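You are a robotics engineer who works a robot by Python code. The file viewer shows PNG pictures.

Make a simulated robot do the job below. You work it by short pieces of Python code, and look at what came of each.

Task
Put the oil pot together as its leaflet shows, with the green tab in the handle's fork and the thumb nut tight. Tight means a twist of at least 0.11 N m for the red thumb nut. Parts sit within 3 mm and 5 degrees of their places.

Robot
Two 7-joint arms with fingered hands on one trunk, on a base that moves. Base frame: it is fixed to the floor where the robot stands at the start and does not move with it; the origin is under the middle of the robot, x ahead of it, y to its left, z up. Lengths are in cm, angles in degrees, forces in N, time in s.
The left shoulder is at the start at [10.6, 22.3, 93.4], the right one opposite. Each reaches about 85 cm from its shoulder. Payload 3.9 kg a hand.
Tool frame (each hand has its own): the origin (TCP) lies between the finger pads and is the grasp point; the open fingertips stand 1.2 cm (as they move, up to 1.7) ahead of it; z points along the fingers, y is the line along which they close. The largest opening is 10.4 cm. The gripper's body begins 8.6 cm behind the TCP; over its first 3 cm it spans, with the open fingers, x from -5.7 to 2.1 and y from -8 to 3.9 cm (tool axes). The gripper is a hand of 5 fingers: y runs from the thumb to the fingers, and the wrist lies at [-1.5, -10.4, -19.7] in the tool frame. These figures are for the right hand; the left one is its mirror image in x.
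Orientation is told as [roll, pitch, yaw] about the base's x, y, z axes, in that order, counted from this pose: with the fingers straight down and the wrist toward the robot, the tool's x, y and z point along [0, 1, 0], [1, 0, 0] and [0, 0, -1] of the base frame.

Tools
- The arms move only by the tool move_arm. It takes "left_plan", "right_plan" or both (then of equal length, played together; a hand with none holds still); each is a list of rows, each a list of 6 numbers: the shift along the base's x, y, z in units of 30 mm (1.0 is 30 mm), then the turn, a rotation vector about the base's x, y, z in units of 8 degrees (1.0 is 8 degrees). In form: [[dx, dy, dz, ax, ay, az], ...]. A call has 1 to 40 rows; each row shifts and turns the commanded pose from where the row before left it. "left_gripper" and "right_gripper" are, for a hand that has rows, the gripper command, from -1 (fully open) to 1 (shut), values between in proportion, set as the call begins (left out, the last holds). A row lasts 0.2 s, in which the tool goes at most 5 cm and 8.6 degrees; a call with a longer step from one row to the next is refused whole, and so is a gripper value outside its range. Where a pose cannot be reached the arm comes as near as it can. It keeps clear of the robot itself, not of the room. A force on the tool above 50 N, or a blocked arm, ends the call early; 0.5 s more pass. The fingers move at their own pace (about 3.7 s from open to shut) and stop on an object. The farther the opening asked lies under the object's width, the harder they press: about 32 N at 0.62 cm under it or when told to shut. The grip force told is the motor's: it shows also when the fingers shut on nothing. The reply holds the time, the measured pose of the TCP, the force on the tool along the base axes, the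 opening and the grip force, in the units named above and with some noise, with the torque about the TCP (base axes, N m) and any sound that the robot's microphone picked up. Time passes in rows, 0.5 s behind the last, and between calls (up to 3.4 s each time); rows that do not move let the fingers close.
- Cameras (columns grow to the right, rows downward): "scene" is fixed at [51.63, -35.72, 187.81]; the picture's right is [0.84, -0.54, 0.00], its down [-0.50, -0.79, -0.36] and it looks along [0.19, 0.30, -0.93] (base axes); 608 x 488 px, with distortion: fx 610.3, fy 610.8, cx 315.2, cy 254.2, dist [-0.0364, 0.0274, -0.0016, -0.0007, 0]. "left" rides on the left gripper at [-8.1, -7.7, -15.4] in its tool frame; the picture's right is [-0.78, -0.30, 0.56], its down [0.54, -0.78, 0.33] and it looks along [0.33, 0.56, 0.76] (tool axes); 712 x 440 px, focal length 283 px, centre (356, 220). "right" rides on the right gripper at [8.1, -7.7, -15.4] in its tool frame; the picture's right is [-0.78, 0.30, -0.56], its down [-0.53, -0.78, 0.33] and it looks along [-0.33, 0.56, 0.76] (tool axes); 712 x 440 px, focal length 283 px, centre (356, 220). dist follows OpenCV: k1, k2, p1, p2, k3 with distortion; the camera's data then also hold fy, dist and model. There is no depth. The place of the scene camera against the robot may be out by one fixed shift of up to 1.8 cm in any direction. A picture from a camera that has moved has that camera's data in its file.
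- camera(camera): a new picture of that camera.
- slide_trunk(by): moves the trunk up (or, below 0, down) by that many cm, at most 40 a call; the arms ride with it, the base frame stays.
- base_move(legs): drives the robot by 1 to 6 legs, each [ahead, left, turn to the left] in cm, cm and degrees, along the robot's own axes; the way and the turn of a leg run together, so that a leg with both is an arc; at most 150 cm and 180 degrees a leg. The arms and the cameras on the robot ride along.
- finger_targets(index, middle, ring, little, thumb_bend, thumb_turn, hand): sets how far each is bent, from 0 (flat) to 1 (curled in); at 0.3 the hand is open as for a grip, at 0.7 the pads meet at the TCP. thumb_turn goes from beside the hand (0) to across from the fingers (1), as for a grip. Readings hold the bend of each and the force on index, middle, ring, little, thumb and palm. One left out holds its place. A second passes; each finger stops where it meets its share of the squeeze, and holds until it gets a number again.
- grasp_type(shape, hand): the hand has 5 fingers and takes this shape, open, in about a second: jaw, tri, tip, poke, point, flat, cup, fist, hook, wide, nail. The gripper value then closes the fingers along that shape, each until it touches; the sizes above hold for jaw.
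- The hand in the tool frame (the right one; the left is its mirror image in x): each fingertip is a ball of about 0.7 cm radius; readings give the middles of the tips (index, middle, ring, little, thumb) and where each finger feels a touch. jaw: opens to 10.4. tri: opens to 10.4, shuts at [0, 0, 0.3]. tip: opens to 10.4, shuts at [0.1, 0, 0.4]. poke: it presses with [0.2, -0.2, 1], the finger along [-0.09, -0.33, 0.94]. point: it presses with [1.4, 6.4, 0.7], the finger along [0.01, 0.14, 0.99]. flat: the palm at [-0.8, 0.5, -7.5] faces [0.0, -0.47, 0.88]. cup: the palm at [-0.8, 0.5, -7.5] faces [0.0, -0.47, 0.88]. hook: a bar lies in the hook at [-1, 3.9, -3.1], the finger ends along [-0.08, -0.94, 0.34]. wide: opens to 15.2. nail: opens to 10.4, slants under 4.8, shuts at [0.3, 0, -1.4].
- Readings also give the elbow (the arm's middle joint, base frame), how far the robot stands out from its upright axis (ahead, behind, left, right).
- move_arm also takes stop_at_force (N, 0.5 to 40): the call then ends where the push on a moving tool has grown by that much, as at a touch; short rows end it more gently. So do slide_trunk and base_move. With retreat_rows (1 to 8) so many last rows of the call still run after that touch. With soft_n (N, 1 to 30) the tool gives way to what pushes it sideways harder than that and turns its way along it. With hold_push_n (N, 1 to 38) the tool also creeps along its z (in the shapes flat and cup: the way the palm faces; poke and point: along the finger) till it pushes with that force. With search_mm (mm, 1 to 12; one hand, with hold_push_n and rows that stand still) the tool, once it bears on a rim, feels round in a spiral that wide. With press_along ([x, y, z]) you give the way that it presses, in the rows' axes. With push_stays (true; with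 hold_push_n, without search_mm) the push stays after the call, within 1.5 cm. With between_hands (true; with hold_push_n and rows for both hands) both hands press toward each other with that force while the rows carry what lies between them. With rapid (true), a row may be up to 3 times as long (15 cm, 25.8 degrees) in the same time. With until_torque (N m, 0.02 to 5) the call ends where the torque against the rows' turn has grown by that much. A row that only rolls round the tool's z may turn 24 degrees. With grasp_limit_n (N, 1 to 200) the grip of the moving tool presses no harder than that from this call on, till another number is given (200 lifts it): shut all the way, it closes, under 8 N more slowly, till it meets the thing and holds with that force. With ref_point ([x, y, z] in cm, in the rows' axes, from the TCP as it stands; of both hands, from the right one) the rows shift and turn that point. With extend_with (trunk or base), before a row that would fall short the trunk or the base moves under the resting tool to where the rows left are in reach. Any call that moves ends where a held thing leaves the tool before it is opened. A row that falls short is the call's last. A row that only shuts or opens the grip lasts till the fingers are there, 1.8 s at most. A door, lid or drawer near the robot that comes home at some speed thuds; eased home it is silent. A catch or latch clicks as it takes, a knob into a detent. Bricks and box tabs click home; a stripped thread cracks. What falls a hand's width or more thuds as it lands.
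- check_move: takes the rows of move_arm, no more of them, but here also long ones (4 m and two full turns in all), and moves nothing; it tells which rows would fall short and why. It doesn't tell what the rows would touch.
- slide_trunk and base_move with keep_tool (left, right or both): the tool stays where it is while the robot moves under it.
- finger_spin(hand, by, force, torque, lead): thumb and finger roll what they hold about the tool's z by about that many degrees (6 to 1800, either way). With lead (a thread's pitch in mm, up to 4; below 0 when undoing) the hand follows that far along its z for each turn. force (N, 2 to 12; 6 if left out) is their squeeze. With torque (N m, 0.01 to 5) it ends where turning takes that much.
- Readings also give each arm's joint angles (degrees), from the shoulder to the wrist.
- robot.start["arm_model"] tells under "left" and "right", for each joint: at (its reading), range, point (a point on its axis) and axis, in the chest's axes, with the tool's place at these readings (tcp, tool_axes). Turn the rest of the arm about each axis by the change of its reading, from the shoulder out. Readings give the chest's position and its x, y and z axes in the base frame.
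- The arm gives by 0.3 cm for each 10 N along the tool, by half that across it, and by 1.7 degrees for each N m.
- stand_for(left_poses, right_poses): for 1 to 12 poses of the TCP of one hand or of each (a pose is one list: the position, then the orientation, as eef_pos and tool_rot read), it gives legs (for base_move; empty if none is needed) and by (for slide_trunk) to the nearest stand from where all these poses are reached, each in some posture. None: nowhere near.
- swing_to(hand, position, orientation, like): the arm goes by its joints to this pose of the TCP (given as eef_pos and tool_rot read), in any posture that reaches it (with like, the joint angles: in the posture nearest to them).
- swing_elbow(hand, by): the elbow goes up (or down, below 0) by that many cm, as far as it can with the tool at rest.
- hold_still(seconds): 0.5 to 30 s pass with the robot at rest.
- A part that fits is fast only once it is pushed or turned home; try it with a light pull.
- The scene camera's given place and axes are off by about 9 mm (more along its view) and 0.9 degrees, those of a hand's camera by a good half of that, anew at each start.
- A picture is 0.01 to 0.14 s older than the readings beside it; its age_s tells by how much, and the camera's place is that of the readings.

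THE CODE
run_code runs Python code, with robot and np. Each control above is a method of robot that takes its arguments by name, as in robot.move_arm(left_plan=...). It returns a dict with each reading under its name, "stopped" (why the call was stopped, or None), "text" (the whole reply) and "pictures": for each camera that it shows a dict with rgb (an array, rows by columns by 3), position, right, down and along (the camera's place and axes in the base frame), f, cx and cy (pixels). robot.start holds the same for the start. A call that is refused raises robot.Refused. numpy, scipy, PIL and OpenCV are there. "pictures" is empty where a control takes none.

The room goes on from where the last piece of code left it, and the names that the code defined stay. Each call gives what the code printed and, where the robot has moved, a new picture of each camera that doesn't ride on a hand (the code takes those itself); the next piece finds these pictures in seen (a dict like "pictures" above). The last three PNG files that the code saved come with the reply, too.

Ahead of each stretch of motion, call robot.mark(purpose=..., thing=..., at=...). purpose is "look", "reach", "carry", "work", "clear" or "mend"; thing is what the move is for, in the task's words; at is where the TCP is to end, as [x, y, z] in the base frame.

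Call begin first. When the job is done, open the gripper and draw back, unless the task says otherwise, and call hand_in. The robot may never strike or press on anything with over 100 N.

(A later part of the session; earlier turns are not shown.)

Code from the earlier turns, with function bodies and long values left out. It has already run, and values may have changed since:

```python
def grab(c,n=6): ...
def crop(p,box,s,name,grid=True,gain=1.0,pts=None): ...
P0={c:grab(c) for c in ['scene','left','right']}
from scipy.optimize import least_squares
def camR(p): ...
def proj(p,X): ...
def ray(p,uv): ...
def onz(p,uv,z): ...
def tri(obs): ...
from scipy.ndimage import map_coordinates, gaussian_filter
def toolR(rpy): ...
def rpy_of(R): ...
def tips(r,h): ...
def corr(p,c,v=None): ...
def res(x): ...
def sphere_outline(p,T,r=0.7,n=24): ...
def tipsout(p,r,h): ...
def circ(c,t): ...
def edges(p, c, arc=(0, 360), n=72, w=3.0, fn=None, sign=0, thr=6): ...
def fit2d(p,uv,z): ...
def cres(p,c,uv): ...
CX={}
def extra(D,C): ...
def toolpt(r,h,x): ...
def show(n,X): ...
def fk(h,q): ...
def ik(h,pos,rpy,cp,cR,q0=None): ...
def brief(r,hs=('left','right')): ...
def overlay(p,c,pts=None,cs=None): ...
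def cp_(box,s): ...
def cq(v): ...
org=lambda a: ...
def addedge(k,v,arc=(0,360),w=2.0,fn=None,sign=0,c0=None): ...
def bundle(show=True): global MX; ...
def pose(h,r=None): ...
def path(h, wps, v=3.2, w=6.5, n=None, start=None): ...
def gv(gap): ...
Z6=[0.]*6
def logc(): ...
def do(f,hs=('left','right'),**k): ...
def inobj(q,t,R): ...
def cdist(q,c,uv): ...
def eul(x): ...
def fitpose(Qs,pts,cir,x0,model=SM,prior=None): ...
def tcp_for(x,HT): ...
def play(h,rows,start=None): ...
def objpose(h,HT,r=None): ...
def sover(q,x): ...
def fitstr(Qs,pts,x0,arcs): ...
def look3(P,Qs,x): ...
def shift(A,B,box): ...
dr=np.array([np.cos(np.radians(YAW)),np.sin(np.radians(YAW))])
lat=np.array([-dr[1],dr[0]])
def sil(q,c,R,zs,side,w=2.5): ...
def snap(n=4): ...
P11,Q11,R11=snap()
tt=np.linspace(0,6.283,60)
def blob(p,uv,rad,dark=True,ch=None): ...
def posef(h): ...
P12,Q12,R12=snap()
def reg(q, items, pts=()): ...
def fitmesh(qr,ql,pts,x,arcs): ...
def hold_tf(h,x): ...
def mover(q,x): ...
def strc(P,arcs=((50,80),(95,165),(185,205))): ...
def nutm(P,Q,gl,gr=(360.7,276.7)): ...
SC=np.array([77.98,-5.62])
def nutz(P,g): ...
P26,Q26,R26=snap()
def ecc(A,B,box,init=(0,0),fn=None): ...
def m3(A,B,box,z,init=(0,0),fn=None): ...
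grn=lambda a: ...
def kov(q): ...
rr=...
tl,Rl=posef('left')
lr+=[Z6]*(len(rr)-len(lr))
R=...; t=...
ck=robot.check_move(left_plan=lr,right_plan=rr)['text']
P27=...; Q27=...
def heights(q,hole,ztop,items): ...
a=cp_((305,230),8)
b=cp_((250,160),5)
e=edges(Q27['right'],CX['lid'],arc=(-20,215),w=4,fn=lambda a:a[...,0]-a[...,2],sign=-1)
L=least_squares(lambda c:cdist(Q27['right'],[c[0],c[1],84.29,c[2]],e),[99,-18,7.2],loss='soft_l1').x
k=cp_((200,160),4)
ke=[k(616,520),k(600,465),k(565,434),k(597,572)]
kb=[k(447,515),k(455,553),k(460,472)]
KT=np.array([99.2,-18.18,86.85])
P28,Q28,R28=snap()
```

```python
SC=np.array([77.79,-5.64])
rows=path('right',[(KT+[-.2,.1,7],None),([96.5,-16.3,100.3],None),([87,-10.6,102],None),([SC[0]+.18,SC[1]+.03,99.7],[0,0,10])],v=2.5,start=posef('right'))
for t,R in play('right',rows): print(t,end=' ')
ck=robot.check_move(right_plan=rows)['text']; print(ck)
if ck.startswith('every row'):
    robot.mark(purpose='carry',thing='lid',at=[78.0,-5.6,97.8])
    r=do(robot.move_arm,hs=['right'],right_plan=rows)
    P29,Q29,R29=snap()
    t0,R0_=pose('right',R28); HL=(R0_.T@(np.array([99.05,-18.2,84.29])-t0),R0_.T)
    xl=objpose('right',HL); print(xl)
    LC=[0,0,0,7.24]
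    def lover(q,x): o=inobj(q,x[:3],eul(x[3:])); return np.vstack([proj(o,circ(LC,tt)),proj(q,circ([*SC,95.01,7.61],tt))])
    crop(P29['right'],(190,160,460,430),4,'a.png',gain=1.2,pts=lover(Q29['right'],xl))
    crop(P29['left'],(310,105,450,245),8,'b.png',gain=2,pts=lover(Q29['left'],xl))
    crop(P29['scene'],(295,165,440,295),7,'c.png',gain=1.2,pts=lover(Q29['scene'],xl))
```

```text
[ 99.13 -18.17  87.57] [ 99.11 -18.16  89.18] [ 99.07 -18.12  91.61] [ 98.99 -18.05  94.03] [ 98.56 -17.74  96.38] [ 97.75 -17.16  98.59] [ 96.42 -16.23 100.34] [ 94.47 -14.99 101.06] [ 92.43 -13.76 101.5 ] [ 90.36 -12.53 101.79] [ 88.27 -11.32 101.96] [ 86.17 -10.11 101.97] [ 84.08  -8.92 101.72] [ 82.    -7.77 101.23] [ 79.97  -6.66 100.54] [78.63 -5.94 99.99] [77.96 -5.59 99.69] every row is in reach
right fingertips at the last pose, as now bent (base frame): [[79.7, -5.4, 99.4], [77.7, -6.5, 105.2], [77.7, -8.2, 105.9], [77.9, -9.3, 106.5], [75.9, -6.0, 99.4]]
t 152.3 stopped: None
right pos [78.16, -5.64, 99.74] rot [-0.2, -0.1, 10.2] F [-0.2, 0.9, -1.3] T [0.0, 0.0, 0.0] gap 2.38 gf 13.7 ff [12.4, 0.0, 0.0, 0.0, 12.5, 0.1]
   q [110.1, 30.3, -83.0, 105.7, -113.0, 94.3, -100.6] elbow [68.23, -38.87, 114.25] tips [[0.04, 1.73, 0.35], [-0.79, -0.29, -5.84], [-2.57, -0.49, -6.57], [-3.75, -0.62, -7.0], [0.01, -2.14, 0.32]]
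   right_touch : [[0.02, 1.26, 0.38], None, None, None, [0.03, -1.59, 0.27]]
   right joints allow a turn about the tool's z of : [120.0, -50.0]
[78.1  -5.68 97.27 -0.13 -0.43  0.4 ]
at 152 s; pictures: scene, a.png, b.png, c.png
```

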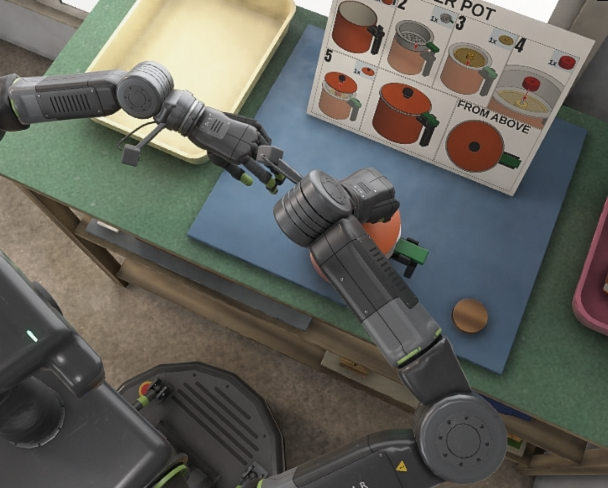

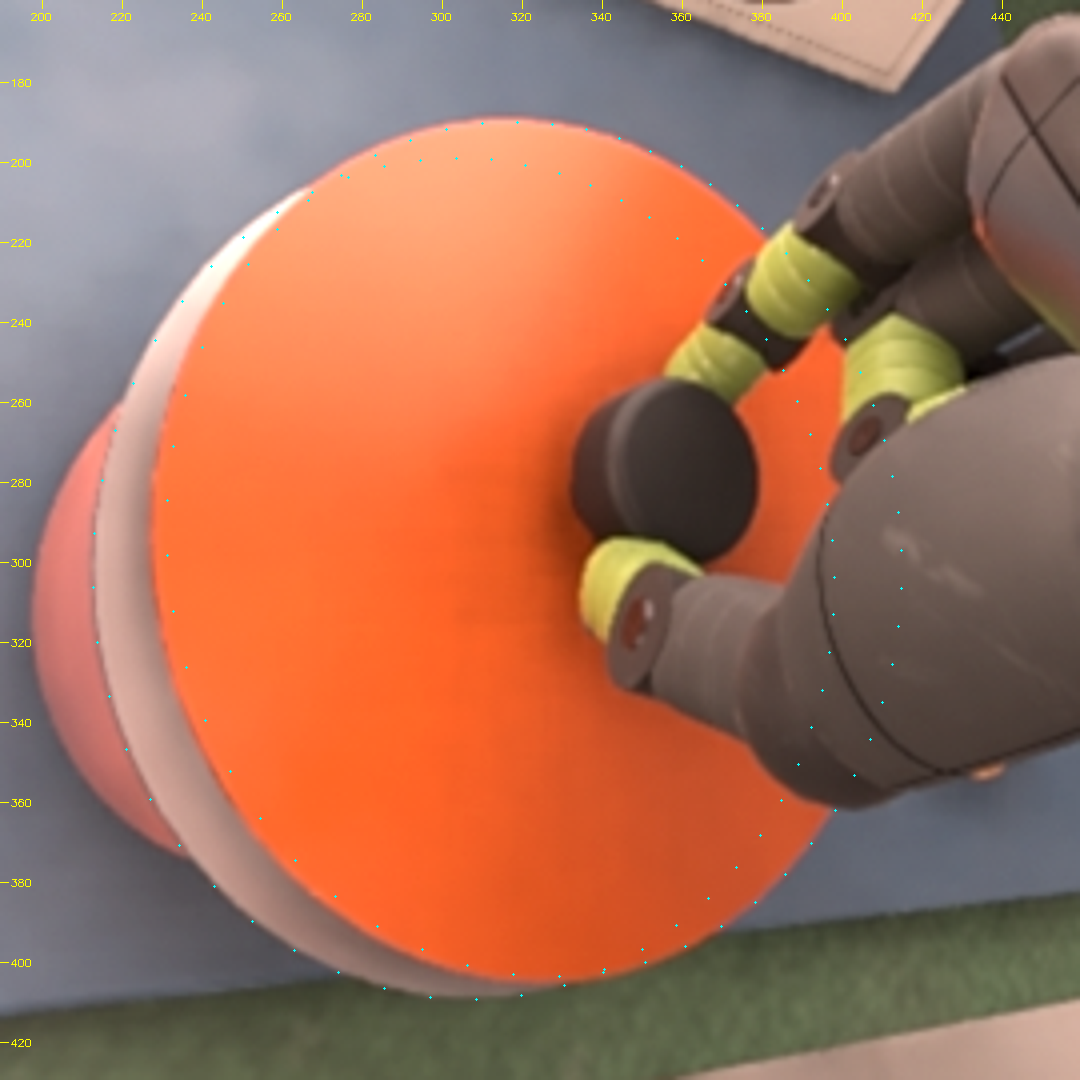

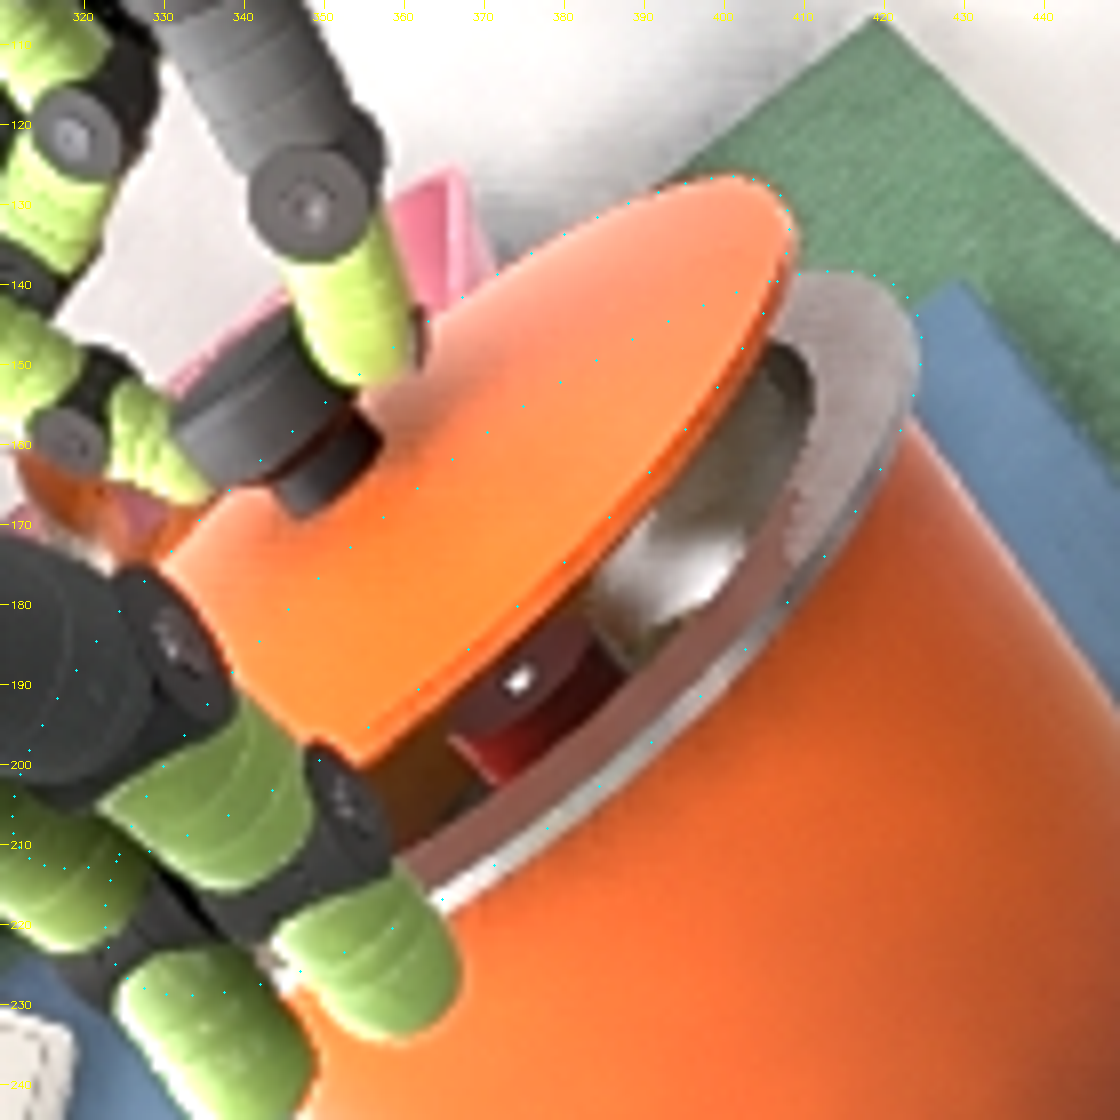

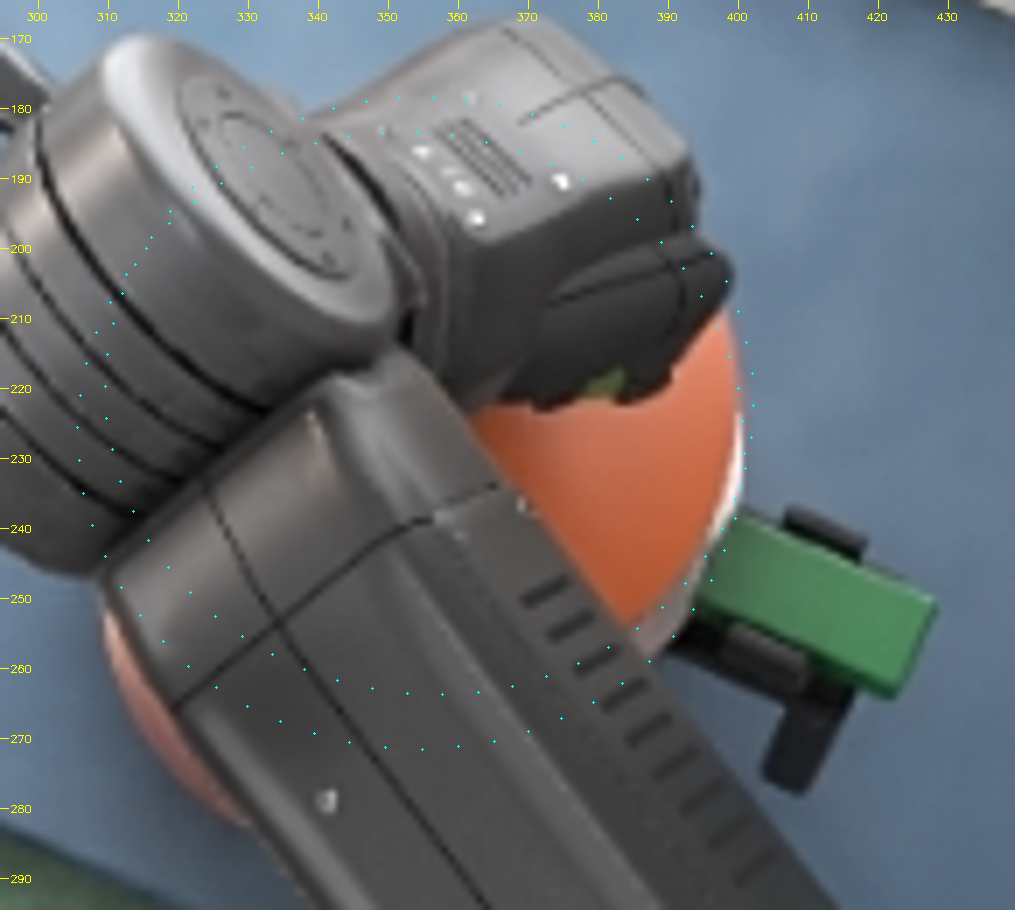

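```python
FO=np.array([*SC,95.01,7.61]); FI=np.array([*SC,95.01,6.11])
q0=corr(P29['left'],'left'); q0['rgb']=P27['left']['rgb']; print(ecc(P27['left'],P29['left'],(420,170,480,280)))
ql=reg(q0,[(FI,(125,390)),(FO,(232,285))]); ql['rgb']=P29['left']['rgb']
qr=reg(Q29['right'],[(FO,(62,88)),(FO,(145,190))])
ob=lambda a:a[...,0]-a[...,2]
def fitlid(Qs,x,arcs):
    for it in range(3):
        cir={c:[(LC,edges(inobj(Qs[c],x[:3],eul(x[3:])),LC,arc=ar,n=40,w=5 if it==0 else 2,fn=ob,sign=-1)) for ar in arcs[c]] for c in arcs}
        x=fitpose(Qs,{},cir,x,{},lambda x:[x[5]])
    return x
xl[5]=0
x1=fitlid({'right':qr,'left':ql,'scene':Q29['scene']},xl,{'right':[(-15,110),(110,228)],'left':[(232,290)],'scene':[(-80,-25)]}); print(x1,x1[:2]-SC)
x2=fitlid({'right':qr,'left':ql},xl,{'right':[(-15,110),(110,228)],'left':[(232,290)]}); print(x2,x2[:2]-SC)
x3=fitlid({'right':Q29['right'],'left':ql,'scene':Q29['scene']},xl,{'right':[(-15,110),(110,228)],'left':[(232,290)],'scene':[(-80,-25)]}); print(x3,x3[:2]-SC, posef('right')[0])
```

```text
(array([-0.02, -0.22]), 0.993)
reg [-0.15 -0.01 -0.07] [np.float64(0.87), np.float64(0.93)] [np.float64(-0.11), np.float64(0.01)]
reg [-0.01 -0.06 -0.44] [np.float64(0.46), np.float64(0.19)] [np.float64(0.1), np.float64(-0.0)]
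rms 0.46716565199636956 max 3.8676283953301303
rms 0.21629612273218604 max 0.5956649365388732
rms 0.2193738423087929 max 0.5969938238008431
[77.94 -5.56 97.01 -1.65  0.52  0.01] [0.15 0.08]
rms 0.5106865230888183 max 3.7487553659408754
rms 0.20351507257399065 max 0.5699686160525664
rms 0.20713976311110668 max 0.5548808515962222
[77.95 -5.57 97.   -1.75  0.3   0.  ] [0.16 0.07]
rms 0.13802352902215773 max 0.35696846729779763
rms 0.14060309634602614 max 0.3574350949484914
rms 0.13972926802532526 max 0.365553528979326
[77.94 -5.53 97.32  0.68  0.22  0.  ] [0.15 0.11] [78.11 -5.58 99.82]
at 152 s; pictures: none, as the robot has not moved
```

```python
rows=[[-.15/3,-.09/3,-.2/3,0,0,0]]+[[0,0,-.4/3,0,0,0]]*3+[[0,0,-.2/3,0,0,0]]*6
robot.mark(purpose='carry',thing='lid',at=[77.95,-5.67,97.8])
r=do(robot.move_arm,hs=['right'],right_plan=rows,stop_at_force=4)
P30,Q30,R30=snap()
xl=np.array([*SC,95.3,0,0,0])
crop(P30['right'],(190,160,460,430),4,'a.png',gain=1.2)
crop(P30['left'],(310,115,450,255),8,'b.png',gain=2,pts=lover(Q30['left'],xl))
crop(P30['scene'],(295,165,440,295),7,'c.png',gain=1.2,pts=lover(Q30['scene'],xl))
```

```text
t 154.7 stopped: stopped in row 9 (right hand): the force on the tool changed by as much as was asked; the commanded pose now lies on the row's line, as far along as the tool got
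right pos [77.95, -5.73, 97.9] rot [-0.2, 0.0, 10.2] F [0.5, -0.1, -1.1] T [-0.01, 0.0, -0.01] gap 2.37 gf 14.1 ff [12.8, 0.0, 0.0, 0.1, 12.7, 0.1]
   q [109.1, 30.8, -85.0, 107.1, -114.3, 92.7, -99.0] elbow [68.18, -39.12, 113.3] tips [[0.04, 1.73, 0.35], [-0.79, -0.29, -5.84], [-2.57, -0.49, -6.57], [-3.75, -0.62, -7.0], [0.01, -2.14, 0.32]]
   right_touch : [[0.0, 1.32, 0.33], None, None, None, [-0.02, -1.6, 0.3]]
   right joints allow a turn about the tool's z of : [130.0, -60.0]
   stopped in row 9 (right hand) : the force on the tool changed by as much as was asked; the commanded pose now lies on the row's line, as far along as the tool got
at 155 s; pictures: scene, a.png, b.png, c.png
```

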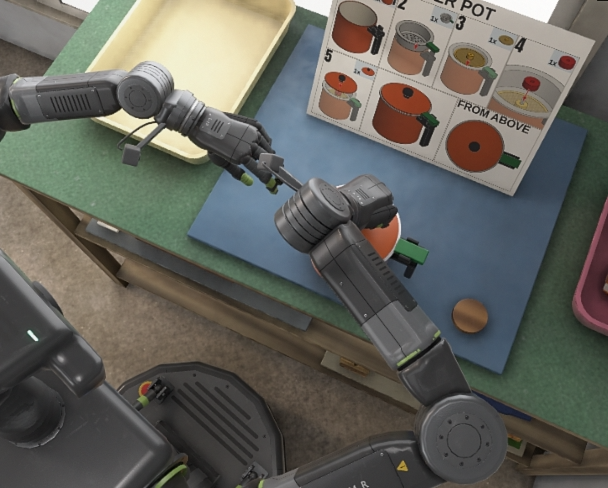

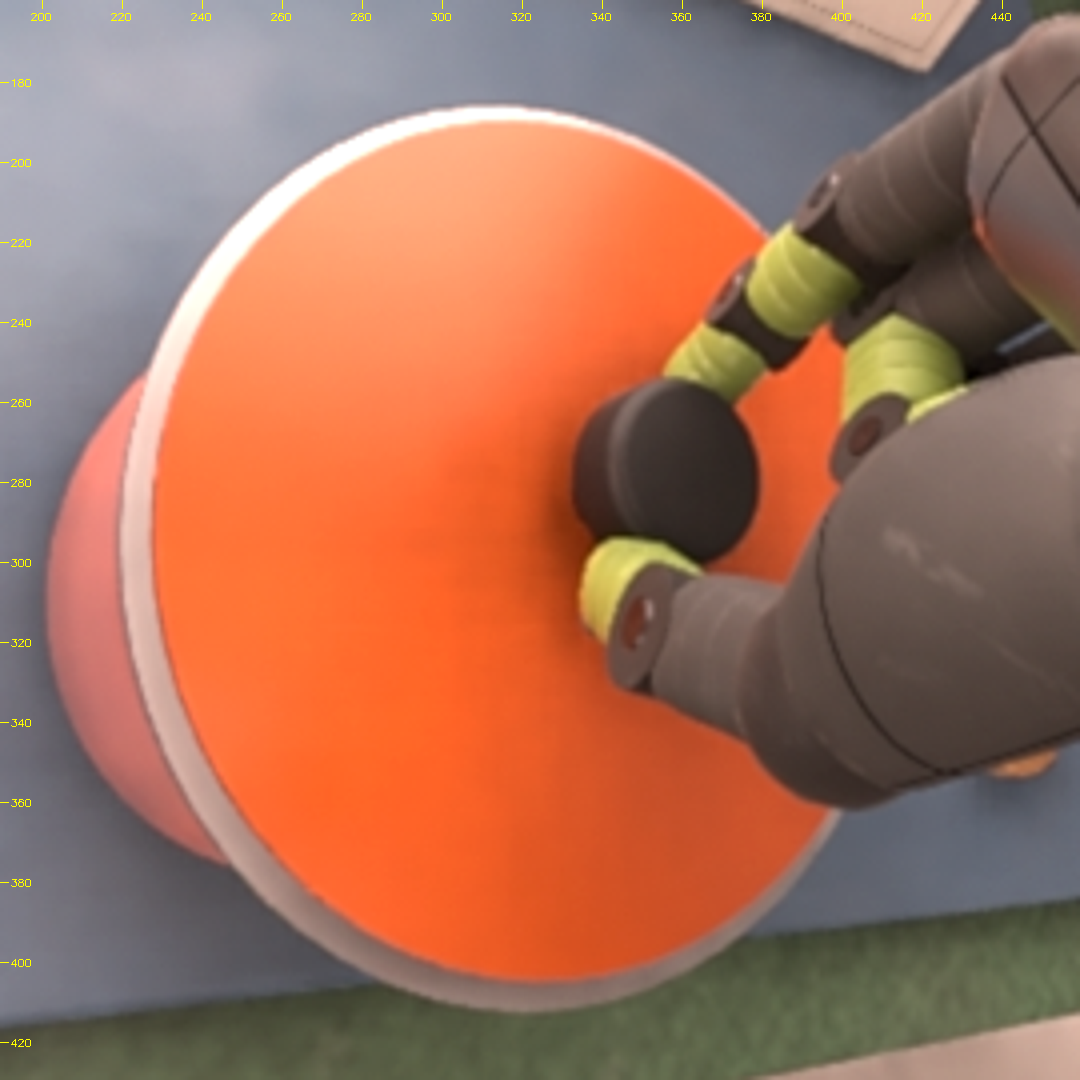

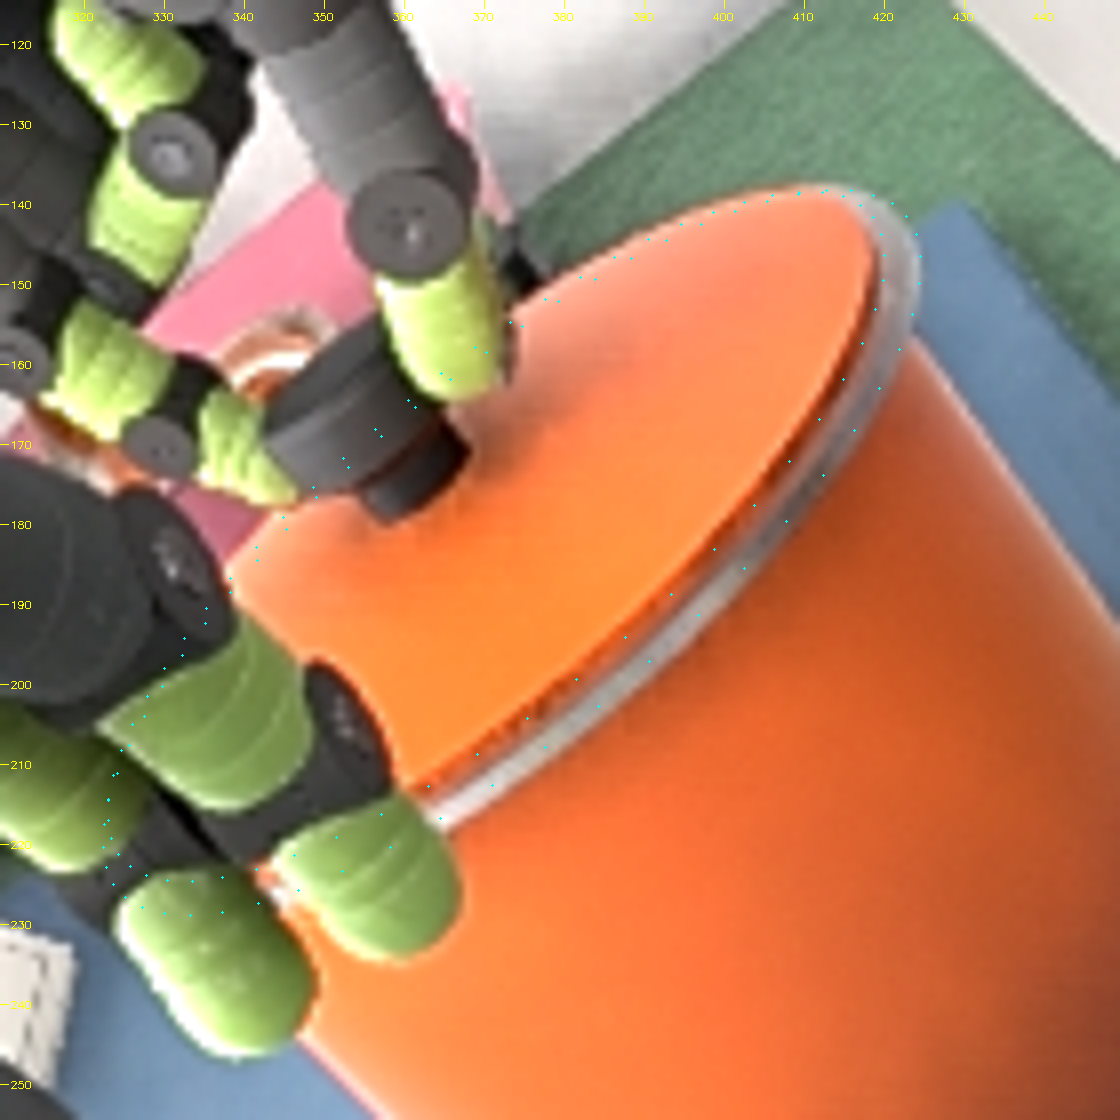

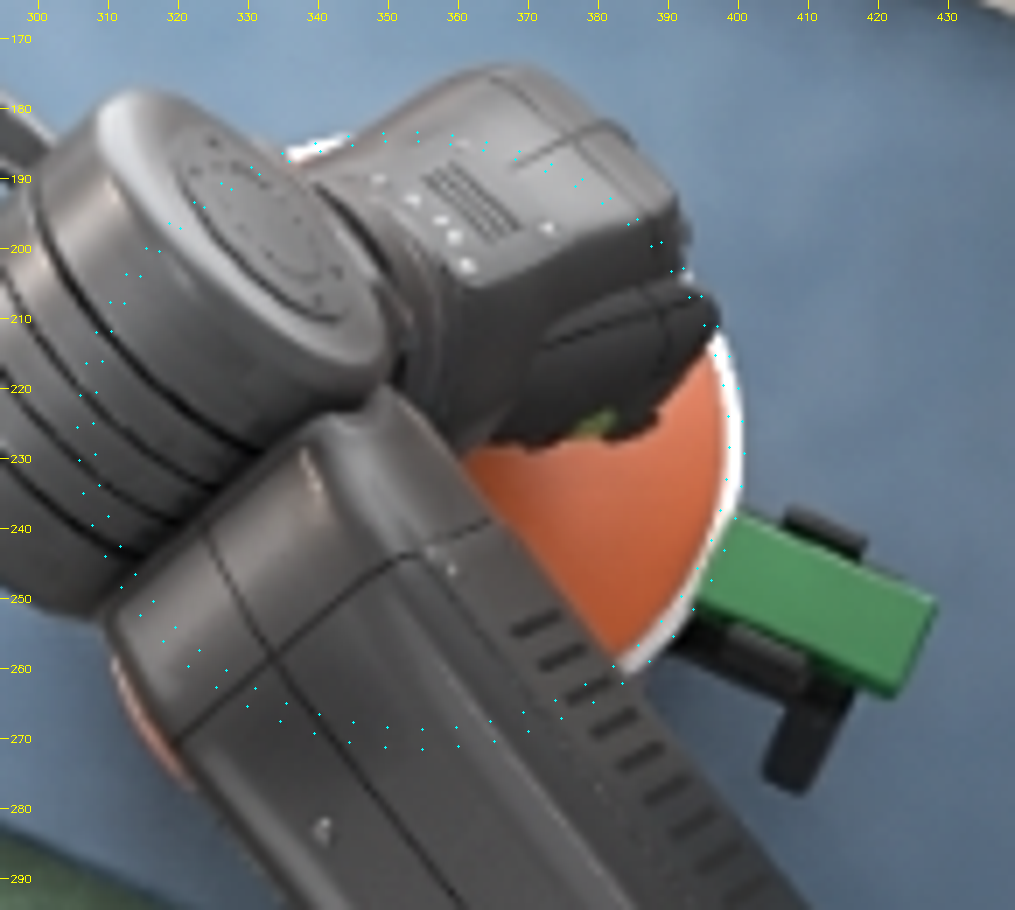

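```python
t,R=posef('right'); tl,Rl=posef('left')
rr=[[0,0,-.08/3,0,0,0],Z6,Z6]+path('right',[(t+[0,0,4],None),([76.5,-13,107],None),([75,-28,109],None)],v=2.8,start=(t,R))
lr=[Z6]*3+path('left',[([63,17,104],None)],v=1.6,start=(tl,Rl)); lr+=[Z6]*(len(rr)-len(lr))
ck=robot.check_move(left_plan=lr,right_plan=rr)['text']; print(len(lr),len(rr),ck)
if ck.startswith('every row'):
    robot.mark(purpose='clear',thing='lid',at=[75,-28,109])
    r=do(robot.move_arm,left_plan=lr,right_plan=rr,right_gripper=-1,left_gripper=-1)
    P31,Q31,R31=snap(6)
    crop(P31['right'],(0,20,330,260),4,'a.png',gain=1.2)
    crop(P31['left'],(330,110,490,270),7,'b.png',gain=1.8)
    crop(P31['scene'],(295,165,440,295),8,'c.png',gain=1.0)
```

```text
16 16 every row is in reach
left fingertips at the last pose, as now bent (base frame): [[63.5, 14.2, 105.1], [65.1, 15.1, 105.1], [63.2, 21.1, 108.4], [63.9, 22.1, 109.0], [61.6, 19.0, 102.2]]
right fingertips at the last pose, as now bent (base frame): [[76.6, -27.8, 108.4], [74.7, -28.9, 114.6], [74.8, -30.6, 115.3], [74.9, -31.8, 115.8], [72.8, -28.5, 108.5]]
t 160.2 stopped: None
left pos [62.86, 16.88, 103.97] rot [0.2, -29.9, -57.8] F [-1.2, 0.0, 0.4] T [-0.03, 0.01, -0.02] gap 10.06 gf 0.0 ff [0.0, 0.1, 0.0, 0.0, 0.1, 0.0]
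   q [84.9, 69.8, -58.5, 109.1, 133.5, -55.6, -42.6] elbow [26.76, 42.29, 105.88] tips [[-0.87, 5.74, 0.3], [0.88, 5.86, 0.39], [2.48, -0.71, -5.42], [3.61, -0.84, -6.23], [0.0, -6.03, 0.3]]
right pos [75.09, -28.07, 108.8] rot [-0.2, 0.0, 10.3] F [0.0, 0.4, 0.7] T [-0.01, 0.01, 0.03] gap 9.2 gf 0.0 ff [0.0, 0.1, 0.0, 0.0, 0.0, 0.0]
   q [118.5, 65.9, -70.2, 119.3, -95.9, 100.8, -123.1] elbow [58.03, -56.88, 113.44] tips [[-0.03, 5.79, 0.17], [-0.81, -0.46, -4.74], [-2.49, -0.71, -5.59], [-3.71, -0.81, -6.2], [-0.07, -5.89, 0.2]]
   left joints allow a turn about the tool's z of : [150.0, -220.0]
   right joints allow a turn about the tool's z of : [130.0, -40.0]
at 163 s; pictures: scene, a.png, b.png, c.png
```

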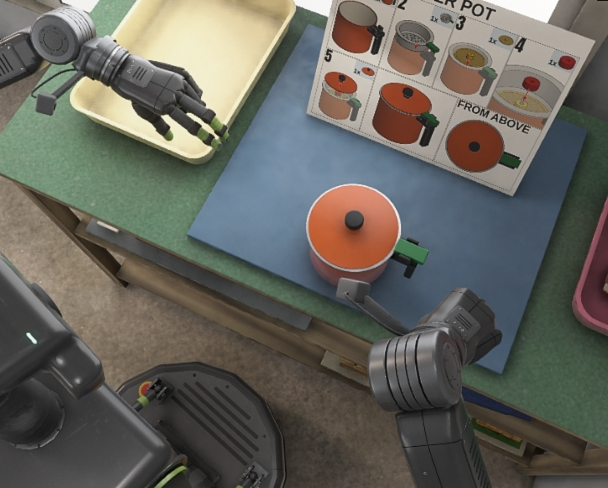

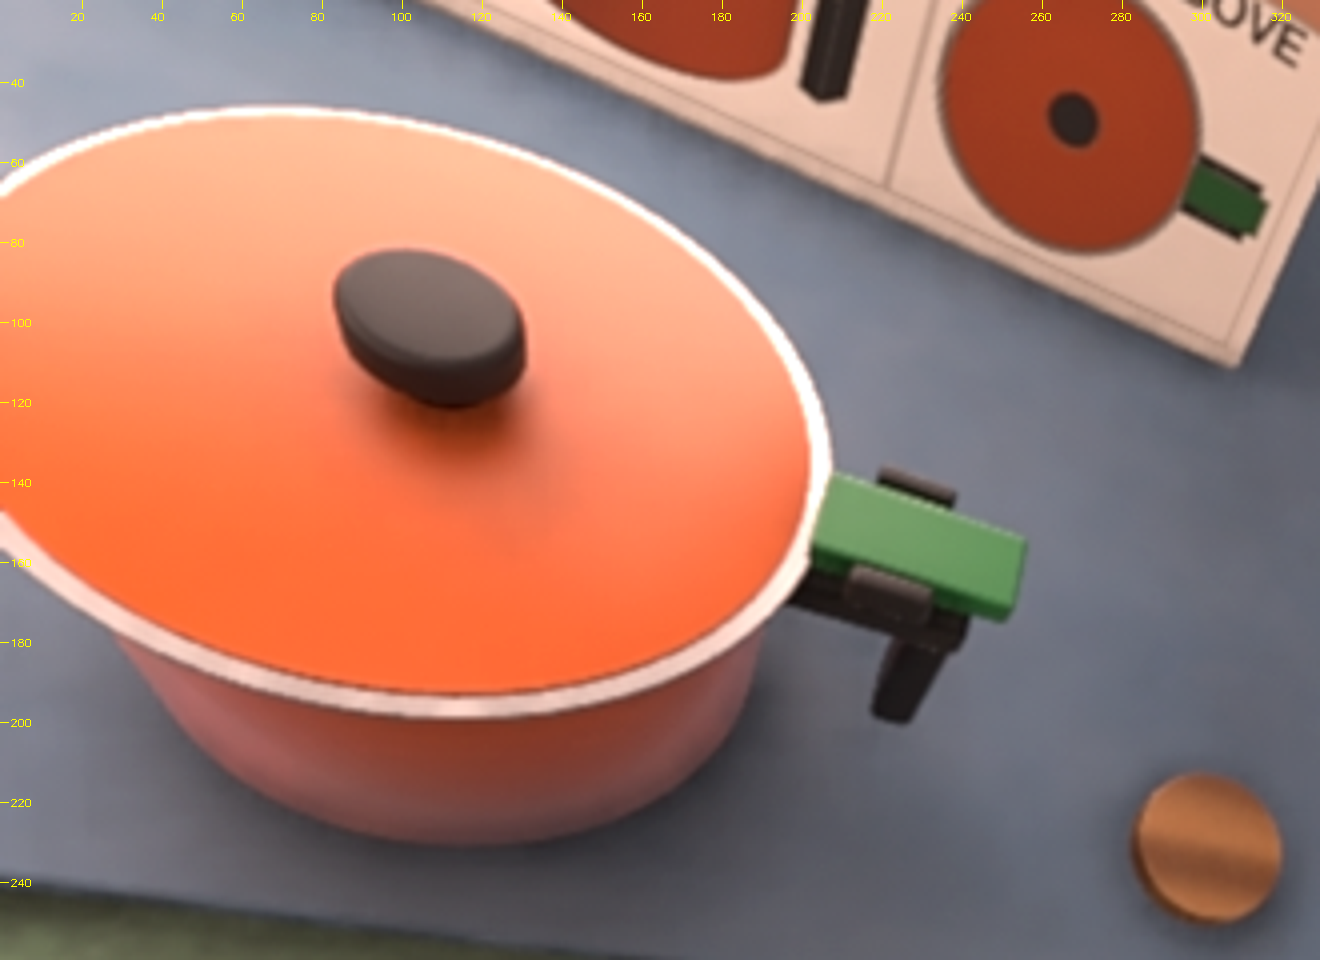

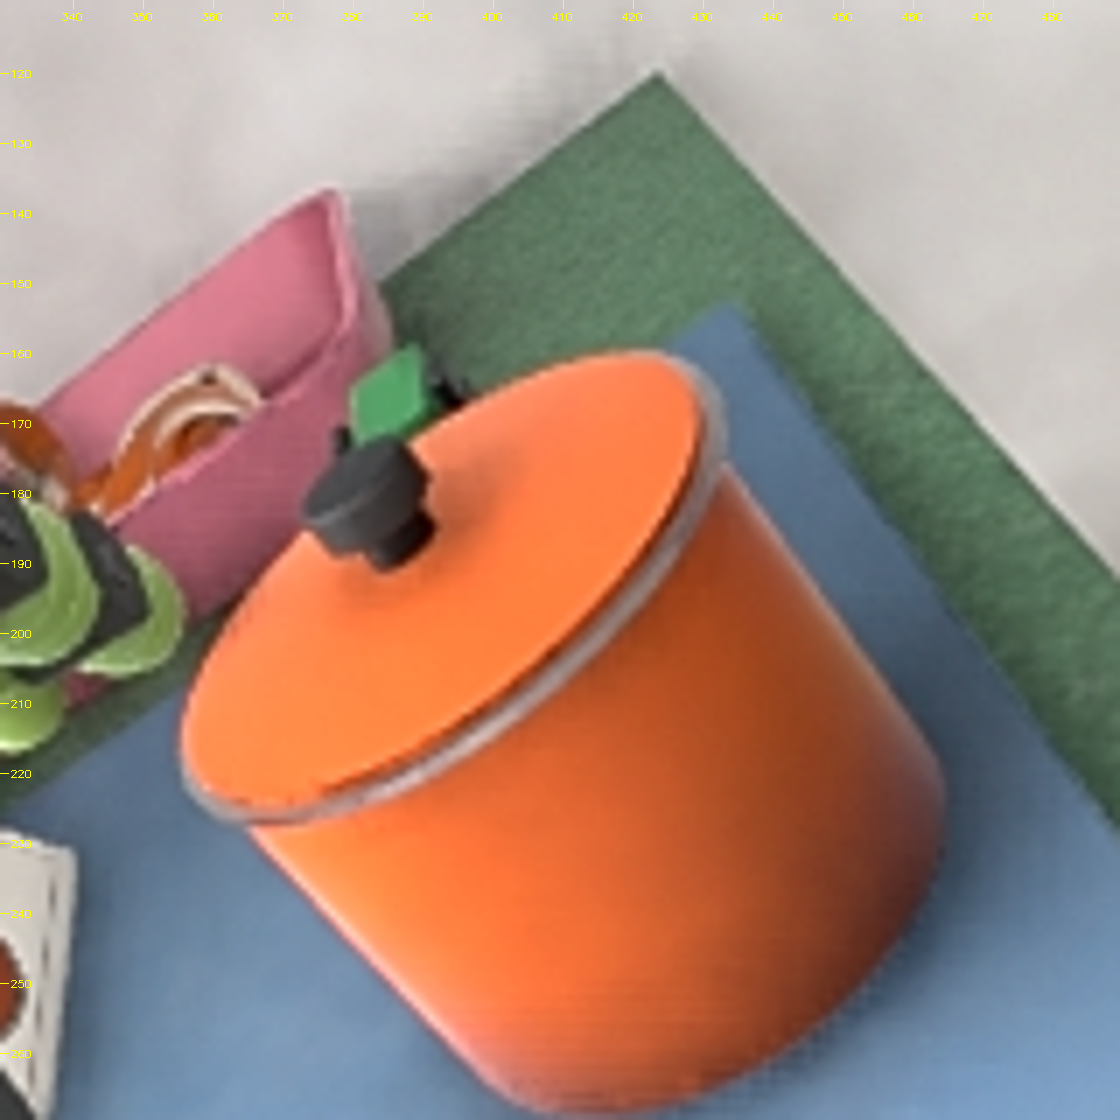

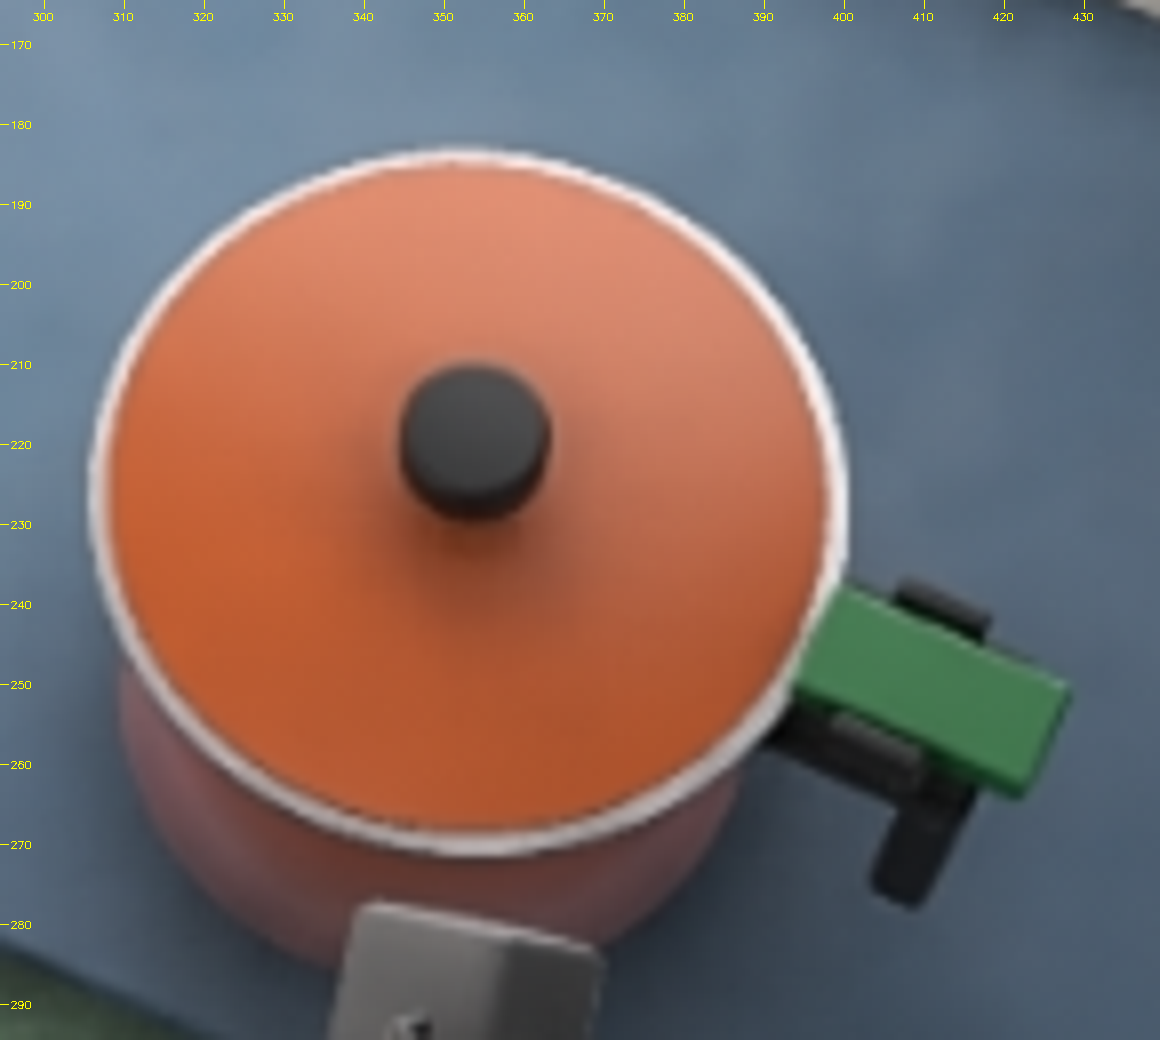

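```python
for c,ar in(('scene',(-45,285)),('right',(-45,100))):
    q=Q31[c]; arcs=[ar]+([(175,285)] if c=='right' else [])
    l=fit2d(q,np.vstack([edges(q,[*SC,95.2,7.24],arc=a_,w=4,fn=ob,sign=-1) for a_ in arcs]),95.17)
    f=fit2d(q,np.vstack([edges(q,[l[0],l[1],94.95,7.63],arc=a_,w=2,fn=lambda a:a[...,1],sign=-1) for a_ in arcs]),95.0)
    print(c,'lid',l,'flange',f,'offset',l[:2]-f[:2])
# overhang of the flange past the pot's wall on both sides
def sidedist(q,uv):
    d=ray(q,uv)[0][:2]; d/=np.linalg.norm(d); v=SC-q['position'][:2]; return d[0]*v[1]-d[1]*v[0]
a=cp_((330,110),7); b=cp_((295,165),8)
print('left: wall',[round(sidedist(Q31['left'],u),2) for u in(a(246,829),a(400,1003),a(728,466),a(850,627))],'flange',[round(sidedist(Q31['left'],u),2) for u in(a(199,806),a(702,372))])
print('scene: wall',[round(sidedist(Q31['scene'],u),2) for u in(b(118,690),b(737,770))],'flange',[round(sidedist(Q31['scene'],u),2) for u in(b(87,500),b(846,565))])
print('scene wall now/before',sil(Q31['scene'],[*SC,0],7.0,np.linspace(85.5,87.5,6),1),sil(cq('scene0'),CX['pot_in'],7.0,np.linspace(85.5,87.5,6),1))
print('leaflet, tray, basket shifts',ecc(P0['scene'],P31['scene'],(380,40,540,160)),ecc(P0['scene'],P31['scene'],(240,0,300,90)),ecc(P0['scene'],P31['scene'],(565,230,606,340)))
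```

```text
scene lid [77.79 -5.54 95.17  7.22] flange [77.8  -5.62 95.    7.61] offset [-0.01  0.07]
right lid [77.97 -5.48 95.17  7.27] flange [78.   -5.56 95.    7.68] offset [-0.02  0.09]
left: wall [np.float64(-7.1), np.float64(-7.27), np.float64(6.95), np.float64(7.07)] flange [np.float64(-7.53), np.float64(7.65)]
scene: wall [np.float64(-7.11), np.float64(6.78)] flange [np.float64(-7.64), np.float64(7.53)]
scene wall now/before (np.float64(6.56900075520605), np.float64(0.19990260748752361), np.float64(48.09400718836652)) (np.float64(7.069659869534114), np.float64(0.00816059482643034), np.float64(48.061822681409616))
leaflet, tray, basket shifts (array([-0.03,  0.  ]), 0.999) (array([ 0.05, -0.02]), 1.0) (array([ 0.11, -0.08]), 0.995)
at 163 s; pictures: none, as the robot has not moved
```

```python
def prof(q,z0,z1,side,rs):
    d=SC-q['position'][:2]; L=np.linalg.norm(d); az=np.arctan2(d[1],d[0]); out=[]
    for R_ in rs:
        t=az+side*(np.pi/2+np.arcsin(R_/L)); X=np.array([[SC[0]+R_*np.cos(t),SC[1]+R_*np.sin(t),z] for z in np.linspace(z0,z1,25)]); u=proj(q,X)
        out.append([map_coordinates(q['rgb'][...,i].astype(float),[u[:,1],u[:,0]],order=1).mean() for i in range(3)])
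    return np.array(out)
PL=grab('left',12); ql=corr(PL,'left')
for nm,q,zs in(('left wall',ql,(88,93.8)),('left flange',ql,(94.85,94.95)),('scene wall',Q31['scene'],(84.8,86.3)),('scene flange',Q31['scene'],(94.85,95)),('right flange',Q31['right'],(94.85,95))):
    o=[]
    for side in(1,-1):
        rs=np.arange(6.5,7.5,.02) if 'wall' in nm else np.arange(7.42,8.1,.02)
        pr=prof(q,*zs,side,rs); g=np.linalg.norm(np.gradient(gaussian_filter(pr,(2,0)),axis=0),axis=1); o.append(rs[g.argmax()])
    print(nm,np.array(o),'mid to left',round((o[0]-o[1])/2,2))
crop(PL,(348,205,388,245),20,'a.png',gain=1.8); crop(PL,(412,152,452,192),20,'b.png',gain=1.8)
# handle (pot) against tab (strainer), along the handle
q=Q31['right']; c_=cp_((0,20),4)
print(m3(P11['scene'],P31['scene'],(392,232,434,266),95.5,(-1,3),grn),'|',m3(P11['scene'],P31['scene'],(401,267,418,280),87,(-1,3)))
```

```text
left wall [7.08 7.02] mid to left 0.03
left flange [7.5  7.72] mid to left -0.11
scene wall [6.72 6.74] mid to left -0.01
scene flange [7.62 7.48] mid to left 0.07
right flange [7.42 7.5 ] mid to left -0.04
along -0.05 lat -0.45 cc 0.949 | along -0.04 lat -0.44 cc 0.995
at 167 s; pictures: a.png, b.png
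```

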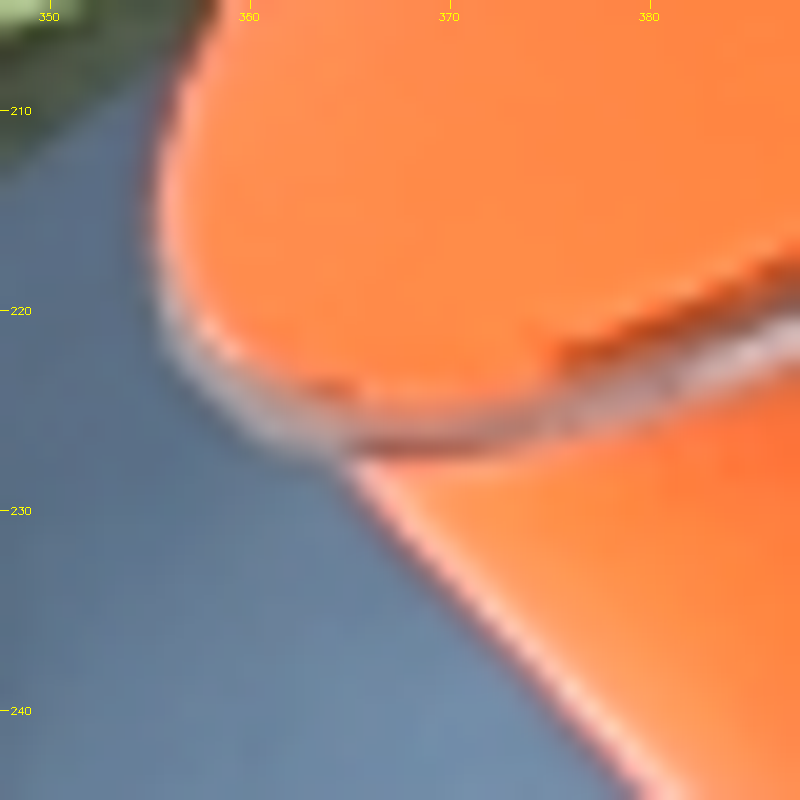

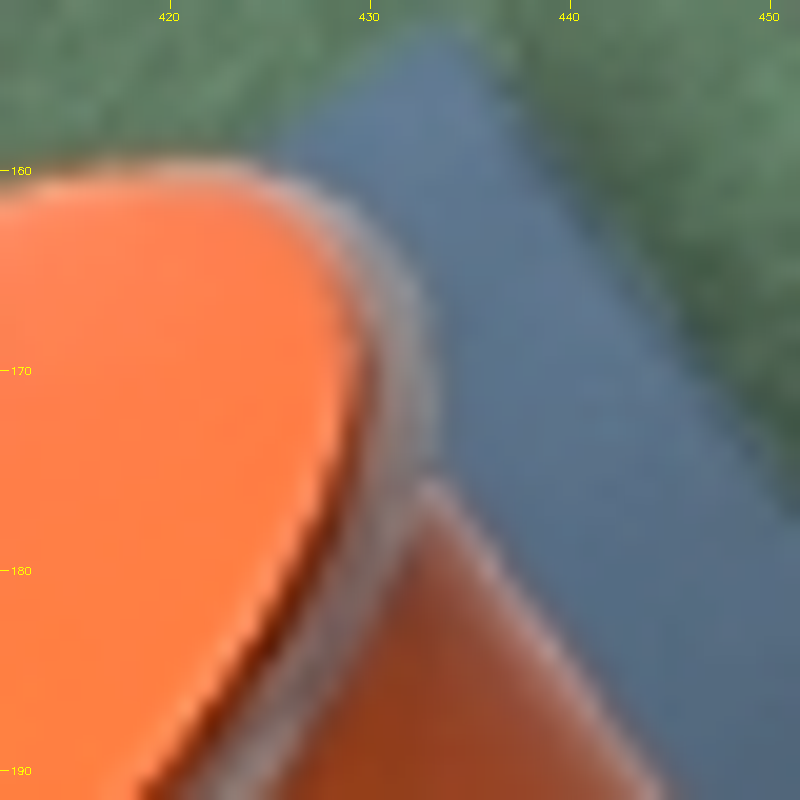

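Request:
hand_in()

```text
Handed in.
```

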